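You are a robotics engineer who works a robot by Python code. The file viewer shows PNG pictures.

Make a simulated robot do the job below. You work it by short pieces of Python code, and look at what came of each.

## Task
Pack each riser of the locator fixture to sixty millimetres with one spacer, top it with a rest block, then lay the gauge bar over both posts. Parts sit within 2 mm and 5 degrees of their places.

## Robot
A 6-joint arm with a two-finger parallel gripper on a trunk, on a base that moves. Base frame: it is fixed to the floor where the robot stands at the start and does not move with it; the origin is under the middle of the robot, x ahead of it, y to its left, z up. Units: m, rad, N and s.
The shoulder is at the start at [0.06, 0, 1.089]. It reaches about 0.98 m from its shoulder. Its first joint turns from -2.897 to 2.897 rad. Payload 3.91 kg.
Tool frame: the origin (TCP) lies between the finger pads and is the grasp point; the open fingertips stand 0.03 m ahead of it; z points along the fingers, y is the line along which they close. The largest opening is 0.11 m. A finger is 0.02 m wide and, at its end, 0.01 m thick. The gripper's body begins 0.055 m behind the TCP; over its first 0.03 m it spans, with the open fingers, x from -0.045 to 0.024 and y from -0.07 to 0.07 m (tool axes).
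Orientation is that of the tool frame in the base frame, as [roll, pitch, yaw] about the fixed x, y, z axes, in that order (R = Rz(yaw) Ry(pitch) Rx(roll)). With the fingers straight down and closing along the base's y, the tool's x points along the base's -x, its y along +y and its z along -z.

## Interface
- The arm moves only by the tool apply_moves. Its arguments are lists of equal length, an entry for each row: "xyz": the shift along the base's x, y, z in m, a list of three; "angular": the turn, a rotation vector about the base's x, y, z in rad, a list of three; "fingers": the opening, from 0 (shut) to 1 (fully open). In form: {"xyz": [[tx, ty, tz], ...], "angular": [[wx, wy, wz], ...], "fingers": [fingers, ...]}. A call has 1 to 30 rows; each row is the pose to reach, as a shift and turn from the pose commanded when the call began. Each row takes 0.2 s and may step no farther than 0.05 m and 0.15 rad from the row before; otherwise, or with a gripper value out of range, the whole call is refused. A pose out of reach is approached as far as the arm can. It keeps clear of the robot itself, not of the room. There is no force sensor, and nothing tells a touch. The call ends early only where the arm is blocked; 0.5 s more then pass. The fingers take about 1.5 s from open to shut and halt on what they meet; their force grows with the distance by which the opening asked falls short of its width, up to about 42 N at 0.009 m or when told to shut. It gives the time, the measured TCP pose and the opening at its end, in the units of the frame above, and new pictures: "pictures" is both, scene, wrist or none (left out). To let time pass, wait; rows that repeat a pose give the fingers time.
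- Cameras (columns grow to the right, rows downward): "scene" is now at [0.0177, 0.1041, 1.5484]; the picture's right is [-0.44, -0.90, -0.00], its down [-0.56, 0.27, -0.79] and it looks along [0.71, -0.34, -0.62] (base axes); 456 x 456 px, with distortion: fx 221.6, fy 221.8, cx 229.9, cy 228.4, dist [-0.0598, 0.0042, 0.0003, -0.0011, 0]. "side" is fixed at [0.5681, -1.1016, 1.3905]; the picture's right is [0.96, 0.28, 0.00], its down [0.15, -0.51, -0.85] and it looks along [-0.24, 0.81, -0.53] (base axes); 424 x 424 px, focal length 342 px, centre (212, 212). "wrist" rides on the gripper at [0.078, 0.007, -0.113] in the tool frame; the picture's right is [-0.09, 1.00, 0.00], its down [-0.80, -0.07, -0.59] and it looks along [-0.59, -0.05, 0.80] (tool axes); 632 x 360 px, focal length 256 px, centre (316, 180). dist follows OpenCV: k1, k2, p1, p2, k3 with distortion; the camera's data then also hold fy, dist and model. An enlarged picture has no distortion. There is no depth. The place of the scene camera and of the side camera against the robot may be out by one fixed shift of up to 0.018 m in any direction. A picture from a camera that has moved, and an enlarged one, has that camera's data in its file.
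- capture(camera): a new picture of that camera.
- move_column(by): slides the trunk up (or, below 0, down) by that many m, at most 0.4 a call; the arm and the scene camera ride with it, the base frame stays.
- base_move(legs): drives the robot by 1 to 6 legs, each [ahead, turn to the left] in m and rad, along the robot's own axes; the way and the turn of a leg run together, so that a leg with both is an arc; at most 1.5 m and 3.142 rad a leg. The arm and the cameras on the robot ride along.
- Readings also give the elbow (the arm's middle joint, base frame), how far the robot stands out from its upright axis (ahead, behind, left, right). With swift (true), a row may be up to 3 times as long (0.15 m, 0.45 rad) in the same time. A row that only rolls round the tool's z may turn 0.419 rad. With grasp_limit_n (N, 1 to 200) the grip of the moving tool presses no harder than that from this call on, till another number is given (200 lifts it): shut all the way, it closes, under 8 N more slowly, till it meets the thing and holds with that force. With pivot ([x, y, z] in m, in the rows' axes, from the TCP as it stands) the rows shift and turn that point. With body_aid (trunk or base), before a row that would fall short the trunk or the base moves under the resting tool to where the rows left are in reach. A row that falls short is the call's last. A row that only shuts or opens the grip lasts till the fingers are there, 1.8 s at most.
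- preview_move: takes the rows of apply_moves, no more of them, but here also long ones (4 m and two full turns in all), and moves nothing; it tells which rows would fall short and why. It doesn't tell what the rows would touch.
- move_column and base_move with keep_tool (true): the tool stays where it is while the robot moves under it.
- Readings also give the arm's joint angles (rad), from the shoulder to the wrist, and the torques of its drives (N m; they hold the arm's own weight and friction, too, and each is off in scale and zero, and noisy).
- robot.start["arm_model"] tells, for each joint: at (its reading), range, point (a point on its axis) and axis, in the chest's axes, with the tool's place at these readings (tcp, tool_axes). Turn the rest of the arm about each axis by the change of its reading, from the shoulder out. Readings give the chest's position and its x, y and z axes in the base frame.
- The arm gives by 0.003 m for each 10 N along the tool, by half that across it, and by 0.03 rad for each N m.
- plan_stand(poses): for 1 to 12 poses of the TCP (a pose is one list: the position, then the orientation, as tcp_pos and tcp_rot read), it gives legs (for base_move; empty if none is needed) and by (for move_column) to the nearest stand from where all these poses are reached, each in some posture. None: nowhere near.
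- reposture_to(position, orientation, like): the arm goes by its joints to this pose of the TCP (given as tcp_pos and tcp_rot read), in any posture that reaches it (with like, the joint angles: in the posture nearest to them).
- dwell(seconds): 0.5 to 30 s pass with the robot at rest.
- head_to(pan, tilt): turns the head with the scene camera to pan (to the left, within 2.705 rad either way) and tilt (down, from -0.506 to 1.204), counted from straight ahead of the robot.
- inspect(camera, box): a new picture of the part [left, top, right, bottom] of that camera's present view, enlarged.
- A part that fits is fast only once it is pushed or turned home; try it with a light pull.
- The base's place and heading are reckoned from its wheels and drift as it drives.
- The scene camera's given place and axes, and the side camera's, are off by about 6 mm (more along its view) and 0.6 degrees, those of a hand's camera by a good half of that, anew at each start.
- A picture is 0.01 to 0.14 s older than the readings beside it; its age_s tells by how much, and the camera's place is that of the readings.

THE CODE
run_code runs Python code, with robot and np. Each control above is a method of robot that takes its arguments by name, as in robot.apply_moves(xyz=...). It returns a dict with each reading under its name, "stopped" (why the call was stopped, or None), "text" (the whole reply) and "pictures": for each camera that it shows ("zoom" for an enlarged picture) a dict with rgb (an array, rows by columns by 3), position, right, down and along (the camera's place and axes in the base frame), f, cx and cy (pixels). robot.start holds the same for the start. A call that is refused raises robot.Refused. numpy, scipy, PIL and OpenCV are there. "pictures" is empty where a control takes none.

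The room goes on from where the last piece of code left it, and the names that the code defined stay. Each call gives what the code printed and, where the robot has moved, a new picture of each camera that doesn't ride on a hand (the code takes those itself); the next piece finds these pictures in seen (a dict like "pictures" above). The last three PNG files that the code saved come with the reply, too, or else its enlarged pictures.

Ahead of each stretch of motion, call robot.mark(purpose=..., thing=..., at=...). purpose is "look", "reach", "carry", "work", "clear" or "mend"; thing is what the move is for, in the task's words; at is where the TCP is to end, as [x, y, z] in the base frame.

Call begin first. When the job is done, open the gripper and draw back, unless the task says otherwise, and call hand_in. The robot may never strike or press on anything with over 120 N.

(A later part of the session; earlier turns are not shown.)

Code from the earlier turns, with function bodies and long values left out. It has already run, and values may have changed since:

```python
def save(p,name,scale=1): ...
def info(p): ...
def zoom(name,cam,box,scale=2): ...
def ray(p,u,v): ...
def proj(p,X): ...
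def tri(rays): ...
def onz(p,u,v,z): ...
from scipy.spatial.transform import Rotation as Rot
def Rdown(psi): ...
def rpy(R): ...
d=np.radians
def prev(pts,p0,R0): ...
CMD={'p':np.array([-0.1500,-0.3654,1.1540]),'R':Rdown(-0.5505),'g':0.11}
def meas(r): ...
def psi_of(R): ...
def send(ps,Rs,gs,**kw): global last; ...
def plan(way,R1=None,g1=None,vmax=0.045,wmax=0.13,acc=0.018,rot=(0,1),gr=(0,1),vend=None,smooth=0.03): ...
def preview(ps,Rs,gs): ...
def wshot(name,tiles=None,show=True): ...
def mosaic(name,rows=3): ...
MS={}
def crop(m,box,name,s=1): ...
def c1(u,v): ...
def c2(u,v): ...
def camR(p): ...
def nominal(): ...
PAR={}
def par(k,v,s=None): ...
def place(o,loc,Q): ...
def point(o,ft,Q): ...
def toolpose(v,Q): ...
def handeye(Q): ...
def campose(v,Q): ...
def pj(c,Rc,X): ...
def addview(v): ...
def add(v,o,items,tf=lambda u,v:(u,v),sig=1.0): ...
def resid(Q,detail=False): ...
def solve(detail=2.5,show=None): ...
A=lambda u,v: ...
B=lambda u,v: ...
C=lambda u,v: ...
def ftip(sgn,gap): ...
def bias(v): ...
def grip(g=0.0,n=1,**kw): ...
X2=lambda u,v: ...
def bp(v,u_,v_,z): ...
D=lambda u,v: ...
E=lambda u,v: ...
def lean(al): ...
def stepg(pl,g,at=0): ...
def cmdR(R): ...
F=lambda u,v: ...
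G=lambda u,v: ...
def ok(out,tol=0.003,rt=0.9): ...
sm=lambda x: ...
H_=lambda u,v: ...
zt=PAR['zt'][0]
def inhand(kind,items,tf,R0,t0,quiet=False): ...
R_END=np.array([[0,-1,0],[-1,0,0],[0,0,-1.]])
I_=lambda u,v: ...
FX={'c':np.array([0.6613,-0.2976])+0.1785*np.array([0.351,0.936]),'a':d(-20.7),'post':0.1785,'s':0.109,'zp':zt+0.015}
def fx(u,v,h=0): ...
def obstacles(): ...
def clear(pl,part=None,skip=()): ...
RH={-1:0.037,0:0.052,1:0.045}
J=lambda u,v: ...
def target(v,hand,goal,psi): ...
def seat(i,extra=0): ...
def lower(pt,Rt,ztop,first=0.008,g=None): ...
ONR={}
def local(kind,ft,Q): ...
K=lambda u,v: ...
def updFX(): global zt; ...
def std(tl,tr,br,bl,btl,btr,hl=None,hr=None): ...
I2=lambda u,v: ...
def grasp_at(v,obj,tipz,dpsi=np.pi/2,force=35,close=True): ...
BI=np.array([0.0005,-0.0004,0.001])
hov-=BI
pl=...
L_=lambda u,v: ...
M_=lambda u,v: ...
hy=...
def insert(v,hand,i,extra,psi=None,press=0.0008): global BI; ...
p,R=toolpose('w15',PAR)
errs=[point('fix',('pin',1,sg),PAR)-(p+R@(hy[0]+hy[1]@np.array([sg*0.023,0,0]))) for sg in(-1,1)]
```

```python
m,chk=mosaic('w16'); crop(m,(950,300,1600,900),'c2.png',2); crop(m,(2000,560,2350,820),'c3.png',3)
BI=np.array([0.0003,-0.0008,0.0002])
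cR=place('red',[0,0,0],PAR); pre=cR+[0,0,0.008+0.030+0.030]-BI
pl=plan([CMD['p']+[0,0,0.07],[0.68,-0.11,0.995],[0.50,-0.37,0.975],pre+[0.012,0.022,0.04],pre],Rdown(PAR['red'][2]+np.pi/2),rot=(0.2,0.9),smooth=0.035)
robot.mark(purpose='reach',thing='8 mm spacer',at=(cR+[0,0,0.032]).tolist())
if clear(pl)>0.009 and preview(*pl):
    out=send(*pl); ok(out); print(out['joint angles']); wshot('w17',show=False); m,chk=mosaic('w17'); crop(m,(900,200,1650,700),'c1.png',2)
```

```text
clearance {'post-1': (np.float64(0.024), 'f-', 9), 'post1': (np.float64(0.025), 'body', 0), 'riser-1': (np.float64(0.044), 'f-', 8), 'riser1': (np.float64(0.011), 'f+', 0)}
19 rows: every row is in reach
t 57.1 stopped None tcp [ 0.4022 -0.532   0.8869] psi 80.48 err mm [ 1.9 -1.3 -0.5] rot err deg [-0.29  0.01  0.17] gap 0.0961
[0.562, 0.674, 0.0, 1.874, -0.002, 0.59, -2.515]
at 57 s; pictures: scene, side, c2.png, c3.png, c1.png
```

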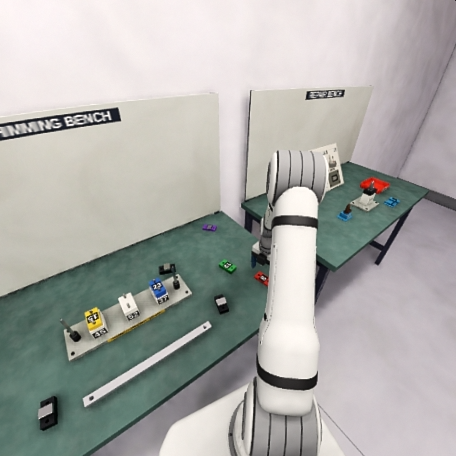

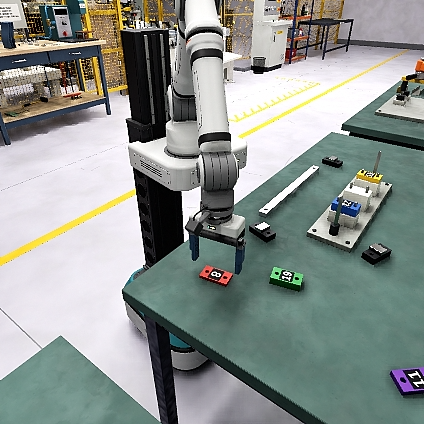

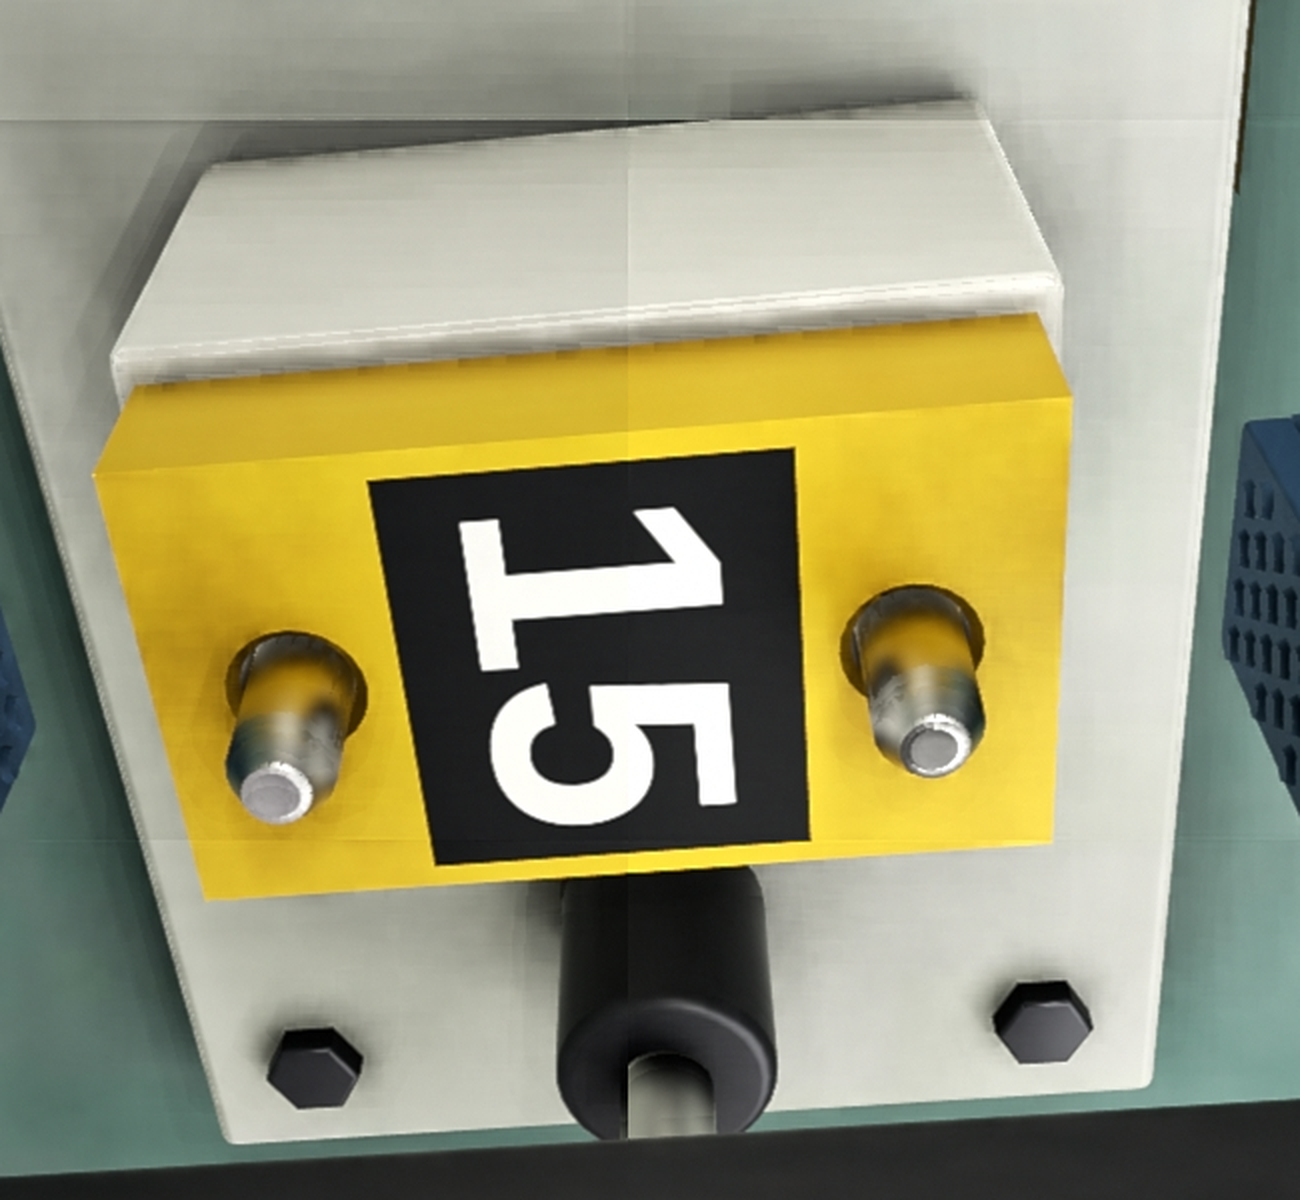

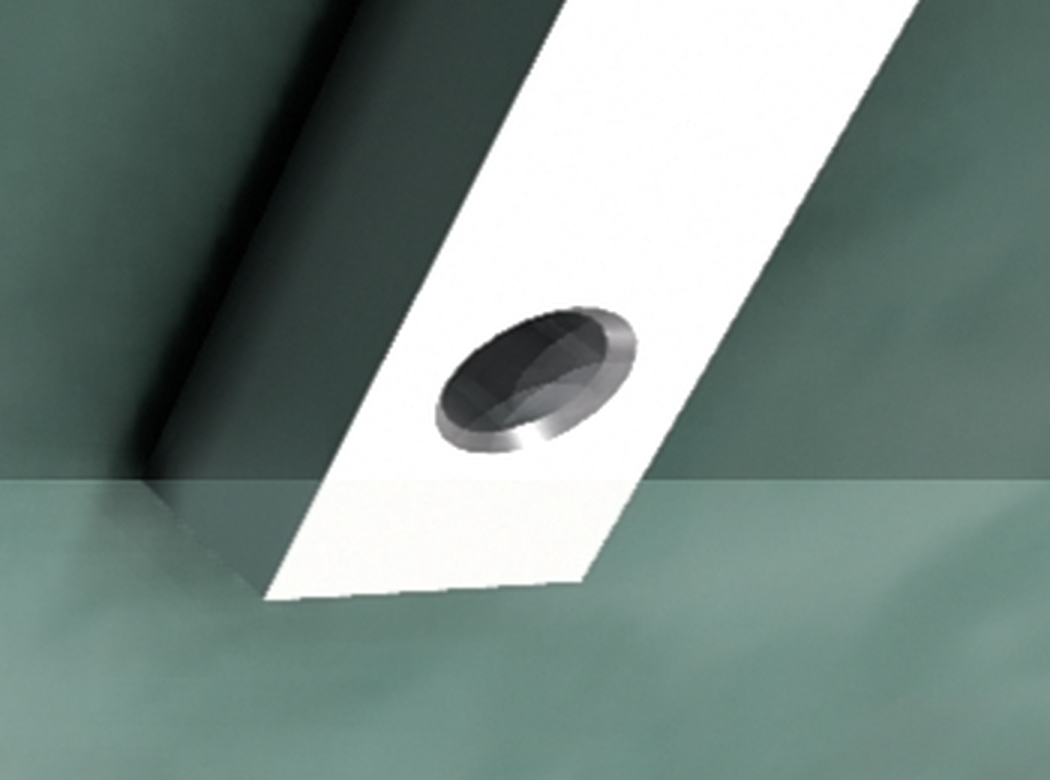

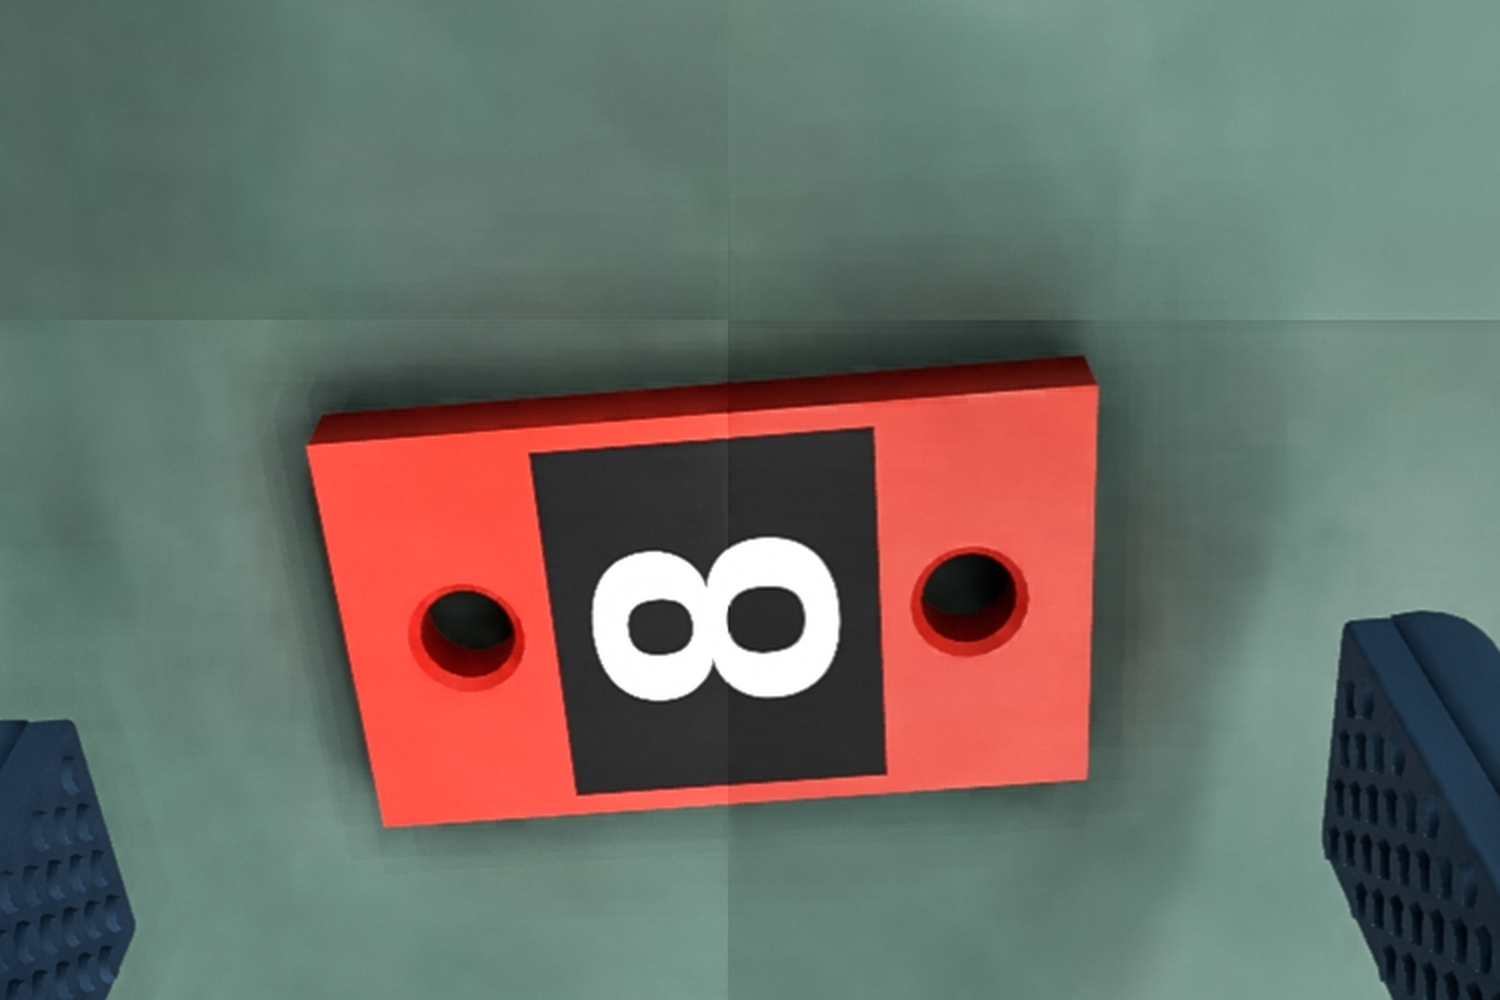

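```python
N_=lambda u,v:(950+u/2,300+v/2); O_=lambda u,v:(2000+u/3,560+v/3)
ONR['yellowP']=('yellow',1,0); par('yellowP',[*seat(1)[:2],PAR['fix'][2]],1)
add('w16','yellowP',std((93,476),(1073,397),(1053,844),(205,900),(135,386),(1037,312)),N_)
add('w16','fix',[(('pin',1,1),(271,797)),(('pin',1,-1),(935,748))],N_); add('w16','fix',[(('bolt',1,1),(314.5,1076)),(('bolt',-1,1),(1044.5,1029))],N_,1.5)
add('w16','fix',[(('rt',1,1,-1),(110,357)),(('rt',1,-1,-1),(1062,279)),(('rb',1,1,-1),(209,168)),(('rb',1,-1,-1),(976,101))],N_,2.5)
add('w16','bar',[(('t',1,-1),(263,600)),(('t',1,1),(583,580)),(('h',1),(536,379.5))],O_)
add('w17','red',std((306,446),(1098,384),(1087.5,778),(385,827),(322,416),(1085,355),(466.5,638),(970,601.5)),I2)
solve(show=['zt','red','yellowP','fix','fd','bd','bar']); updFX(); print(seat(1))
out=grasp_at('w17','red',0.0018)
wshot('w18'); zoom('n','side',[180,225,255,300])
```

```text
rms 0.6
w12 fix ('rb', 0, 1, -1) [-0.4 -3.2]
w12 k2 ('t', 1, 1) [-3.1  3.8]
w13 green ('t', -1, -1) [4.1 0.5]
w13 green ('b', -1, -1) [-2.9 -2.9]
w13 green ('h', -1) [-1.9  2.7]
tool f-110 [ 2.7 -1.1]
zt [819.6] +- [0.43]
red [ 400.82 -531.81 -168.94] +- [0.3  0.29 1.81]
yellowP [ 763.76  -27.88 -359.32] +- [0.31 0.35 2.24]
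fix [ 725.12 -130.35 -360.29] +- [0.24 0.26 0.97]
fd [109.8  179.69  89.1  132.08  16.01] +- [0.18 0.23 0.34 0.39 0.3 ]
bd [399.47  24.21  15.51 359.33] +- [0.57 0.19 0.28 0.58]
bar [ 533.59  -60.42 1207.22] +- [0.35 0.4  1.33]
[ 0.76382886 -0.02759973  0.88060959]
bias [ 1.08 -0.72  0.07] shift [ -0.6  -0.3 -36.1] [ 0.25 -0.02 -0.19]
t 58.8 stopped None tcp [ 0.4008 -0.531   0.8523] psi 79.96 err mm [1.1 0.1 1. ] rot err deg [-0.08  0.32 -0.16] gap 0.0961
t 60.1 stopped None tcp [ 0.4003 -0.5314  0.8522] psi 79.90 err mm [ 0.6 -0.3  0.9] rot err deg [ 0.28  0.02 -0.22] gap 0.0678
n 1931.1 180.9 -73.5 (424, 424, 3)
at 60 s; pictures: scene, side, w18.png, n.png
```

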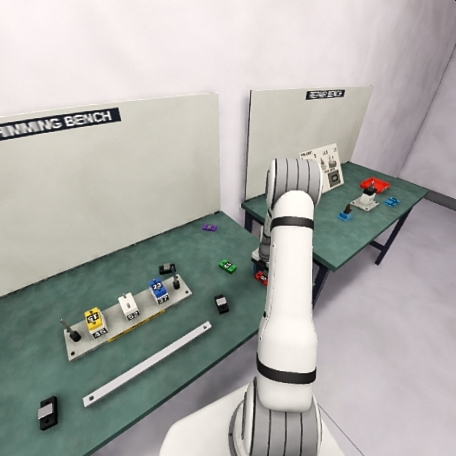

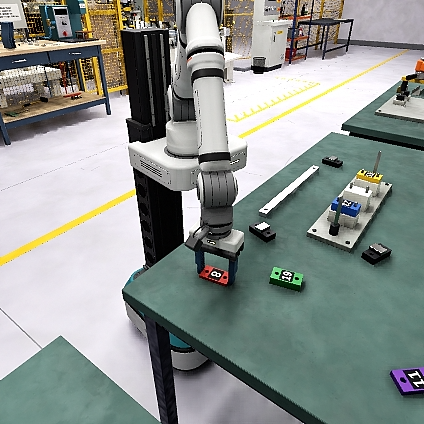

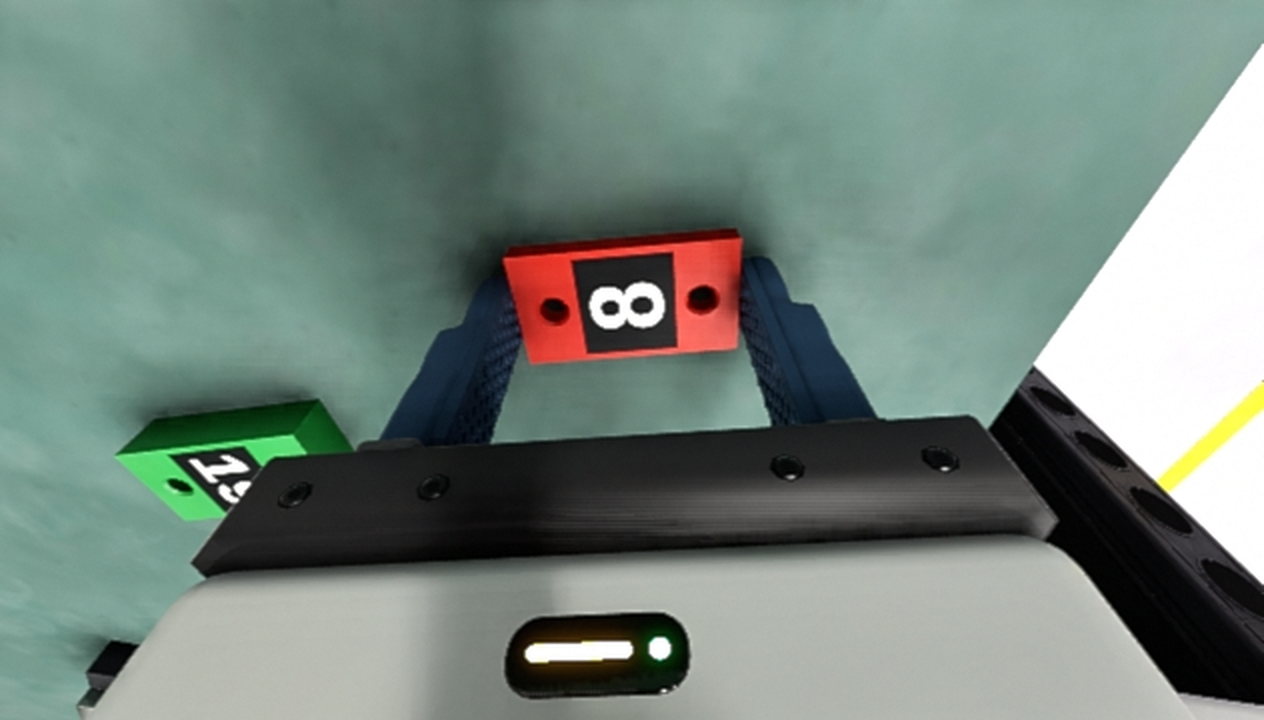

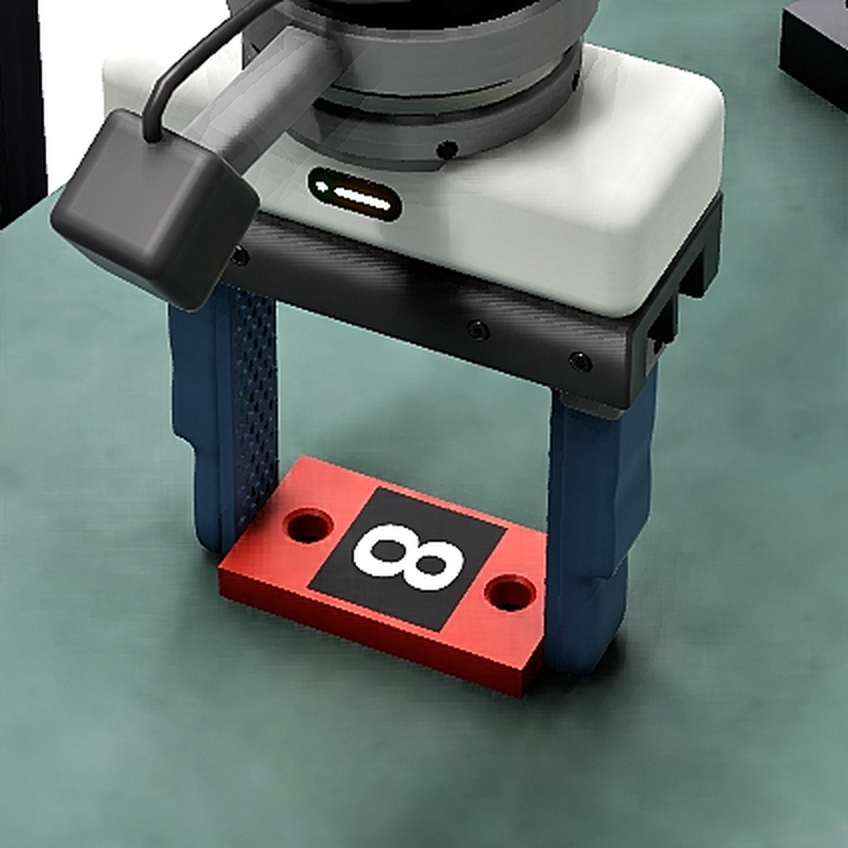

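```python
BI=np.array([0.0004,-0.0002,0.0011])
hov=seat(0); hov[2]=zt+PAR['fd'][2]+0.060+0.032; hov-=BI
pl=plan([CMD['p']+[0,0,0.05],[0.49,-0.38,0.975],[0.62,-0.21,1.015],hov+[-0.02,-0.018,0.012],hov],Rdown(FX['a']+np.pi/2),rot=(0.1,0.8),smooth=0.04)
robot.mark(purpose='carry',thing='8 mm spacer to riser 52',at=(seat(0)+[0,0,0.032]).tolist())
if clear(pl,(0.019,0.034,0.033))>0.015 and preview(*pl):
    out=send(*pl); ok(out); wshot('w19',show=False); m,chk=mosaic('w19'); crop(m,(800,0,1700,900),'c1.png',1.5)
```

```text
clearance {'post-1': (np.float64(0.037), 'f-', 10)}
16 rows: every row is in reach
t 63.7 stopped None tcp [ 0.7247 -0.13    1.0002] psi 69.30 err mm [-0.   0.2  0.6] rot err deg [-0.04  0.05 -0.05] gap 0.0677
at 64 s; pictures: scene, side, c1.png
```

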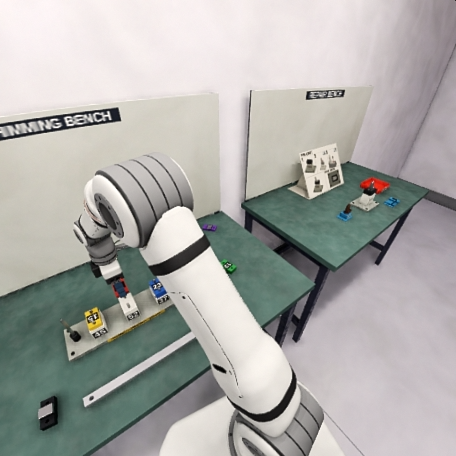

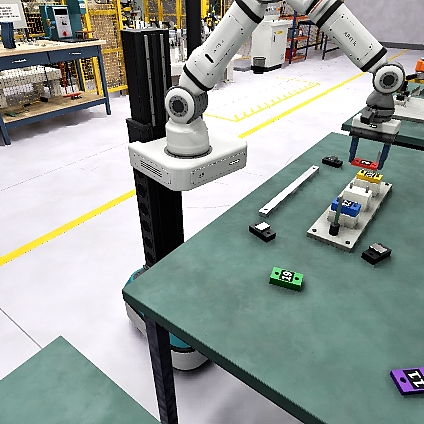

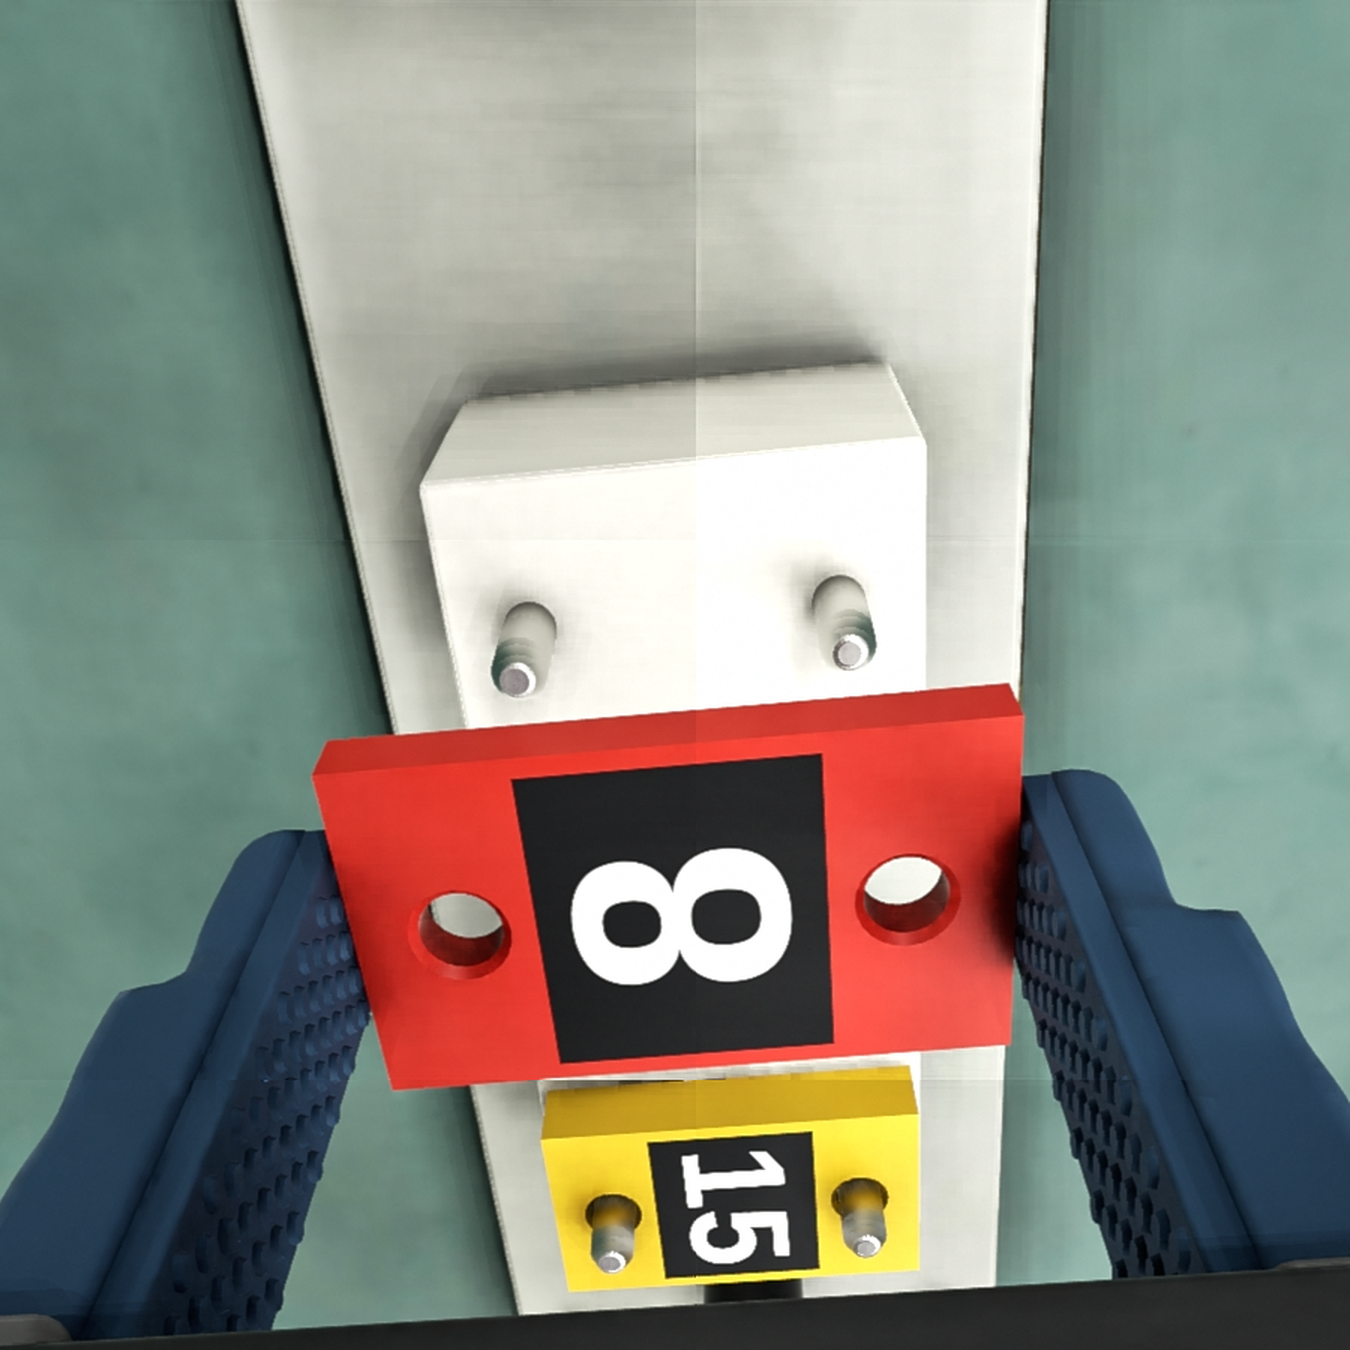

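```python
add('w19','fix',[(('pin',0,1),(514,681)),(('pin',0,-1),(849.5,653)),(('pin',1,1),(611.5,1263)),(('pin',1,-1),(866,1247.5))],L_)
add('w19','fix',[(('rt',0,1,-1),(419,487)),(('rt',0,-1,-1),(926,438)),(('rb',0,1,-1),(466,402)),(('rb',0,-1,-1),(888,363))],L_,2.)
add('w19','yellowP',std((541,1139),(920,1114),(919,1270),(568,1292),(548,1091),(909,1066)),L_)
solve(show=['zt','fix','fd']); updFX()
hr=inhand('red',std((313,775),(1024,714),(1010,1044),(393,1090),(328,741),(1010,683),(460.5,934.5),(908.5,899)),L_,R_END,[0,0,0.033])
def pinerr(v,hand,i):
    p,R=toolpose(v,PAR); e=np.array([point('fix',('pin',i,sg),PAR)-(p+R@(hand[0]+hand[1]@np.array([sg*0.023,0,0]))) for sg in(-1,1)]); print('pin-hole',(e*1e3).round(2)); return np.abs(e[:,:2]).max()
if pinerr('w19',hr,0)<0.004 and insert('w19',hr,0,0,press=0.0003):
    robot.mark(purpose='clear',thing='8 mm spacer',at=(CMD['p']+[0,0,0.08]).tolist()); grip(0.096)
wshot('w20'); zoom('n','side',[325,160,395,230])
```

```text
rms 0.6
w12 fix ('rb', 0, 1, -1) [-0.3 -2.8]
w12 k2 ('t', 1, 1) [-3.1  3.8]
w13 green ('t', -1, -1) [4.1 0.5]
w13 green ('b', -1, -1) [-2.9 -2.9]
w13 green ('h', -1) [-1.8  2.7]
tool f-110 [ 2.7 -1.1]
zt [819.63] +- [0.43]
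fix [ 725.09 -130.38 -360.11] +- [0.23 0.24 0.93]
fd [109.87 179.72  89.14 132.11  16.05] +- [0.16 0.22 0.32 0.38 0.29]
in hand: bottom centre mm [-3.000e-02  1.800e-01  3.185e+01] rot deg [ 0.57 -0.03 -0.15] +- [0.08 0.03 0.13] [0.27 0.25 0.13] max res 0.5
pin-hole [[  0.29  -0.65 -59.16]
 [  0.36  -0.71 -59.59]]
bias [0.24 0.41 0.39] [-0.09  0.07 -0.09]
shift [  0.59  -0.83 -80.46] [ 0.26  0.47 -0.04]
t 65.7 stopped None tcp [ 0.7258 -0.1307  0.9337] psi 69.19 err mm [0.5 0.3 1.5] rot err deg [-0.12  0.25 -0.12] gap 0.0677
[0.25, -22.47, 0.21, -7.9, -0.56, 0.2, -0.03]
t 66.7 stopped None tcp [ 0.7262 -0.1318  0.9191] psi 69.19 err mm [ 0.9 -0.8  0.3] rot err deg [-0.01  0.2  -0.12] gap 0.0677
[1.19, -22.51, 0.13, -8.24, -0.99, 0.07, 0.04]
t 67.7 stopped None tcp [ 0.7251 -0.1319  0.9193] psi 69.19 err mm [-0.2 -0.9  0.5] rot err deg [-0.01  0.2  -0.12] gap 0.0957
n 2069.0 -684.5 315.0 (424, 424, 3)
at 68 s; pictures: scene, side, w20.png, n.png
```

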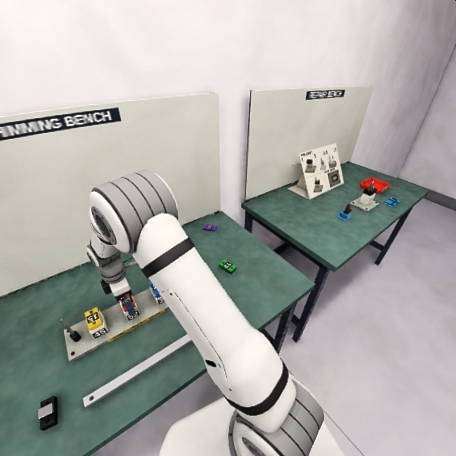

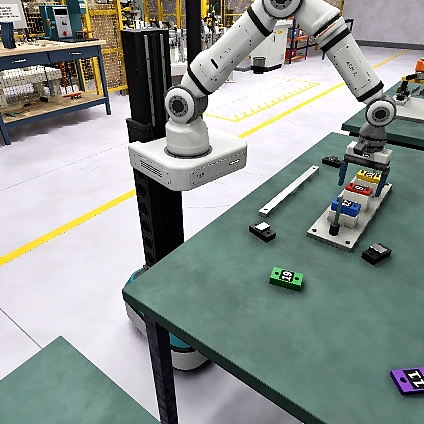

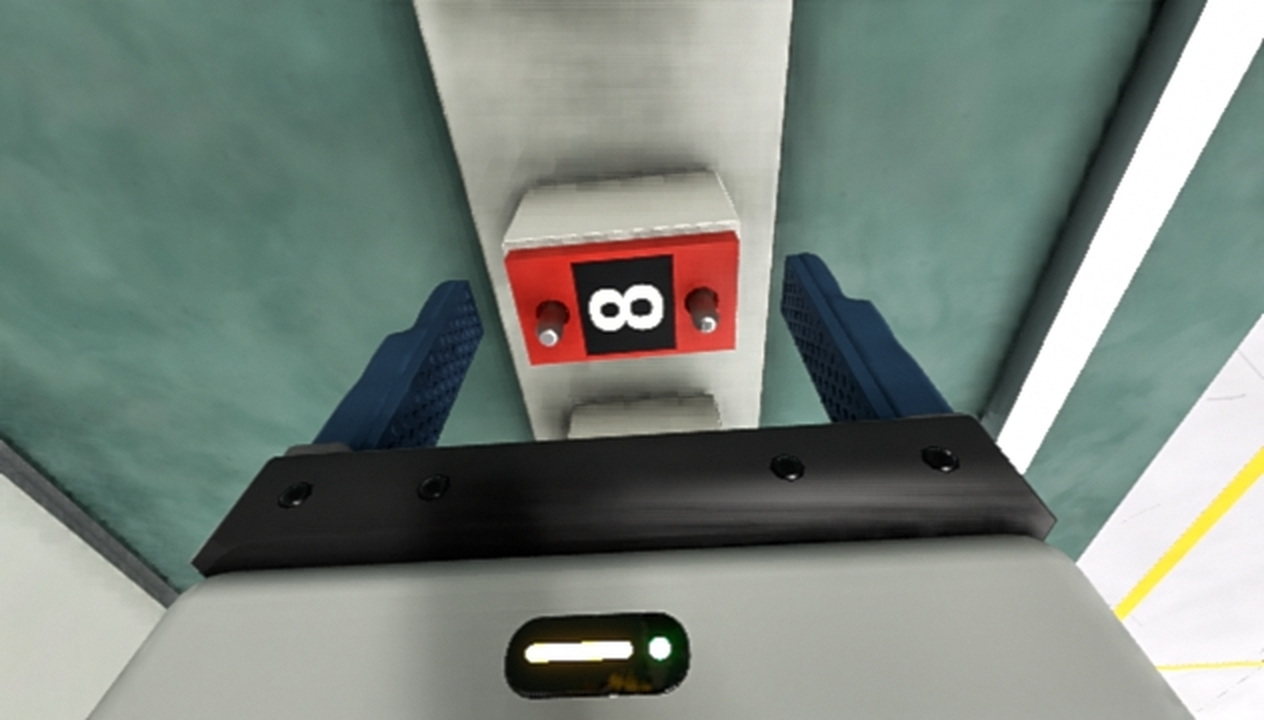

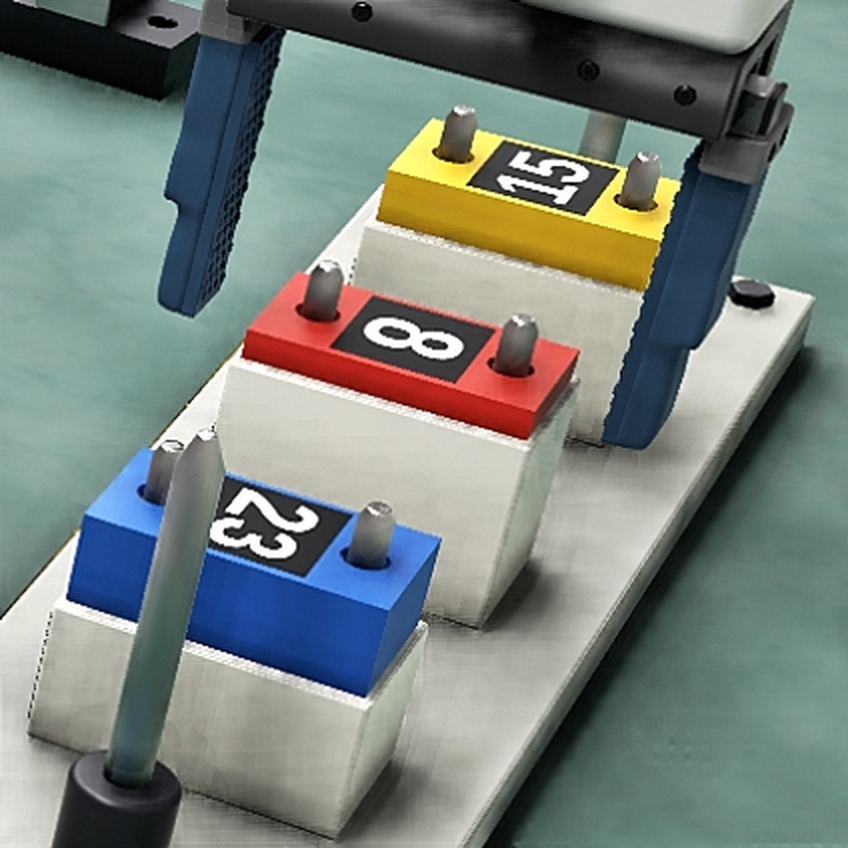

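```python
BI=np.array([0.0004,-0.0007,0.0003])
cK=place('k2',[0,0,0],PAR); pre=cK+[0,0,0.028+0.022+0.030]-BI
pl=plan([CMD['p']+[0,0,0.062],[0.765,-0.22,0.99],pre+[0.004,0.012,0.055],pre],Rdown(PAR['k2'][2]+np.pi/2),rot=(0.17,0.88),smooth=0.03)
robot.mark(purpose='reach',thing='rest block',at=(cK+[0,0,0.034]).tolist())
if clear(pl)>0.009 and preview(*pl):
    out=send(*pl); ok(out); print(out['joint angles']); wshot('w21'); m,chk=mosaic('w21'); crop(m,(900,200,1650,700),'c1.png',2)
```

```text
clearance {'post-1': (np.float64(0.04), 'f+', 8), 'riser-1': (np.float64(0.037), 'f+', 8), 'riser0': (np.float64(0.011), 'f+', 0)}
14 rows: every row is in reach
t 70.9 stopped None tcp [ 0.7669 -0.3487  0.8994] psi 138.17 err mm [ 0.5 -0.8  0.1] rot err deg [0.01 0.07 0.07] gap 0.0957
[-0.108, 0.923, 0.0, 1.304, 0.0, 0.916, -2.855]
at 71 s; pictures: scene, side, w21.png, c1.png
```

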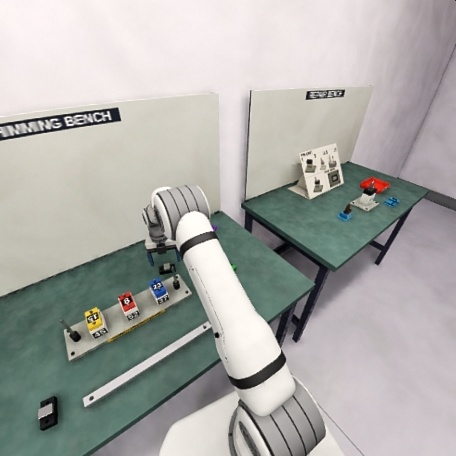

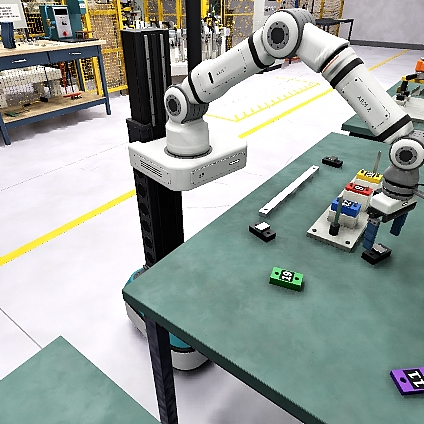

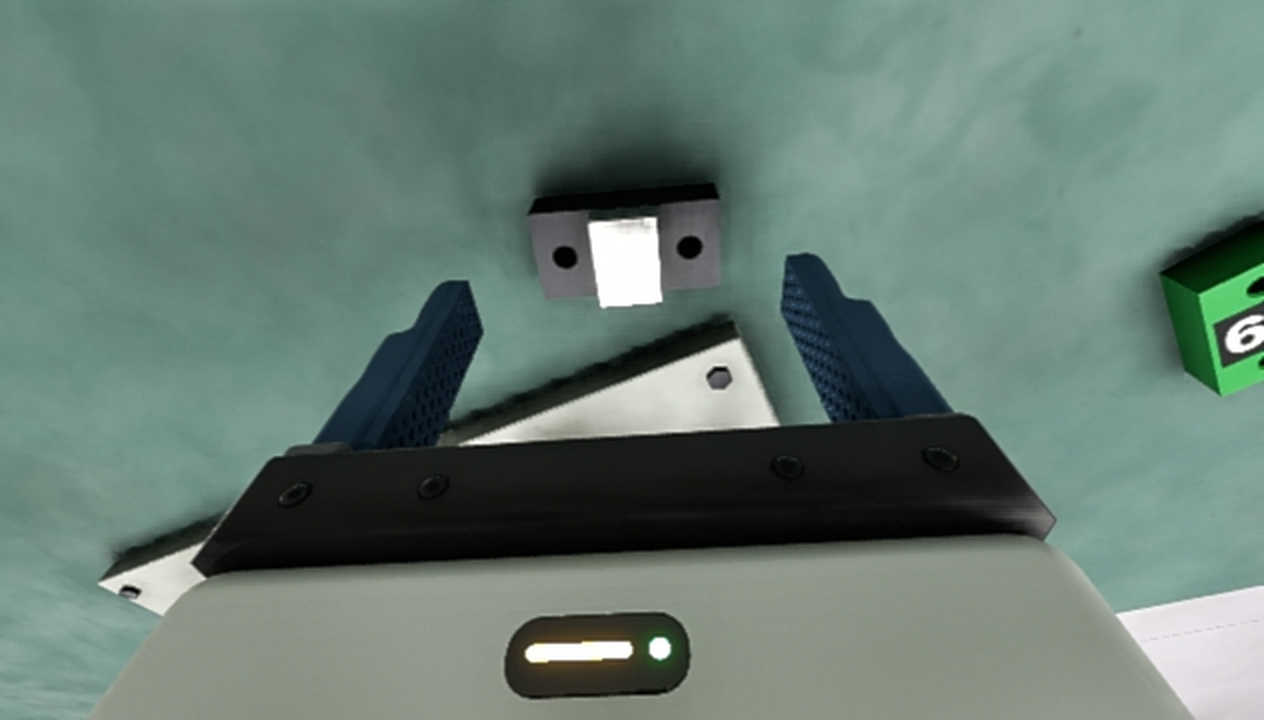

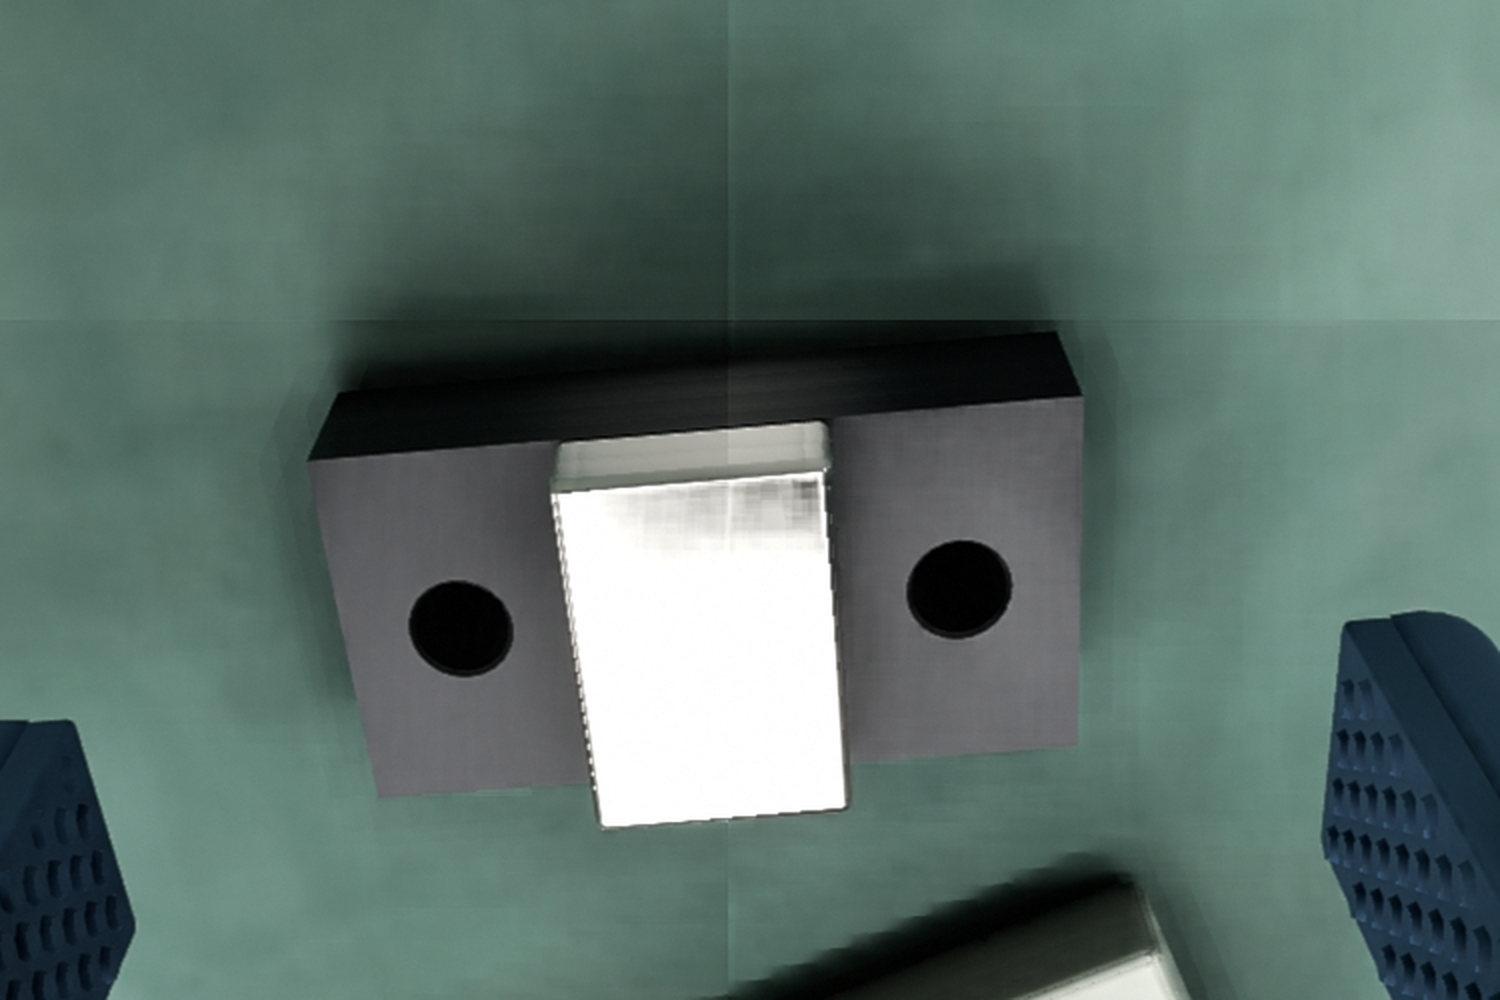

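```python
par('pad',[0.024,0.034,0.028],0.01)
_local5=local
def local(kind,ft,Q):
    if ft[0]=='p' and kind[0]=='k':
        z0=0
        if kind in ONR: _,i,extra=ONR[kind]; z0=Q['fd'][4]+RH[i]+extra
        return np.array([ft[1]*Q['pad'][0]/2,ft[2]*Q['pad'][1]/2,Q['pad'][2]+z0])
    return _local5(kind,ft,Q)
def padp(tl,tr,br,bl): return [(('p',1,-1),tl),(('p',-1,-1),tr),(('p',-1,1),br),(('p',1,1),bl)]
add('w21','k2',std((309,461),(1083,396),(1078,745),(379,799),(338,393),(1057,331),(461,628),(959.5,589)),I2)
add('w21','k2',padp((550,491),(832,470),(850,810),(601,830)),I2,2.)
add('w21','fix',[(('bolt',1,-1),(720,379.5)),(('bolt',1,1),(129,594))],X2,3.)
solve(show=['zt','k2','pad','rb'],detail=3.5); updFX()
out=grasp_at('w21','k2',0.004)
wshot('w22')
```

```text
rms 0.6
w12 k2 ('t', 1, 1) [-2.9  3.6]
w13 green ('t', -1, -1) [4.1 0.5]
zt [819.66] +- [0.43]
k2 [ 766.65 -348.68  840.89] +- [0.24 0.19 1.55]
pad [23.37 32.61 28.23] +- [0.36 0.39 0.44]
rb [67.99 33.83 17.79] +- [0.09 0.08 0.09]
bias [ 0.06 -0.79  0.54] shift [  0.2   0.  -46.2] [-0.02 -0.05  0.02]
t 72.9 stopped None tcp [ 0.7673 -0.3494  0.8539] psi 138.06 err mm [ 0.7 -1.5  0.8] rot err deg [-0.01  0.07 -0.07] gap 0.0957
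t 74.3 stopped None tcp [ 0.7671 -0.3495  0.8544] psi 138.06 err mm [ 0.5 -1.6  1.3] rot err deg [ 0.03  0.11 -0.07] gap 0.0678
at 74 s; pictures: scene, side, w22.png
```

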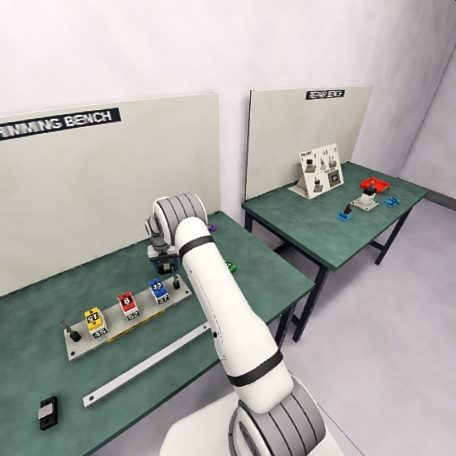

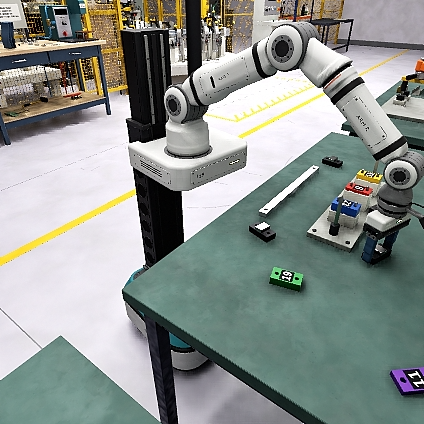

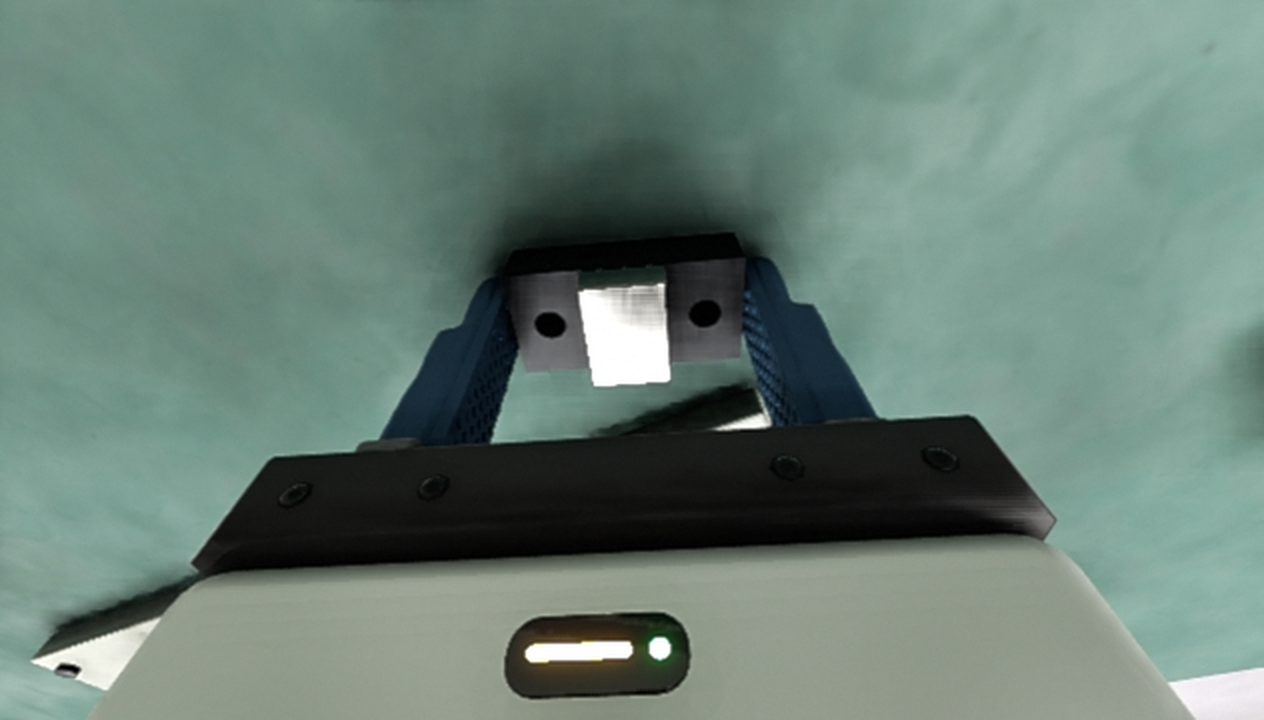

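```python
BI=np.array([0.0004,-0.0002,0.0010])
hov=seat(-1); hov[2]=zt+PAR['fd'][2]+0.054+0.034; hov-=BI
pl=plan([CMD['p']+[0,0,0.085],[0.745,-0.295,1.005],hov+[0.018,-0.012,0.012],hov],Rdown(FX['a']+np.pi/2),rot=(0.12,0.92),smooth=0.035)
robot.mark(purpose='carry',thing='rest block to riser 37',at=(seat(-1,0.023)+[0,0,0.034]).tolist())
if clear(pl,(0.017,0.034,0.035))>0.015 and preview(*pl):
    out=send(*pl); ok(out); wshot('w23',show=False); m,chk=mosaic('w23'); crop(m,(800,0,1700,900),'c1.png',1.5)
```

```text
clearance {'post-1': (np.float64(0.027), 'f+', 9)}
13 rows: every row is in reach
t 77.5 stopped None tcp [ 0.6865 -0.2343  0.9967] psi 69.48 err mm [ 0.5 -1.3  1. ] rot err deg [0.16 0.1  0.12] gap 0.0678
at 78 s; pictures: scene, side, c1.png
```

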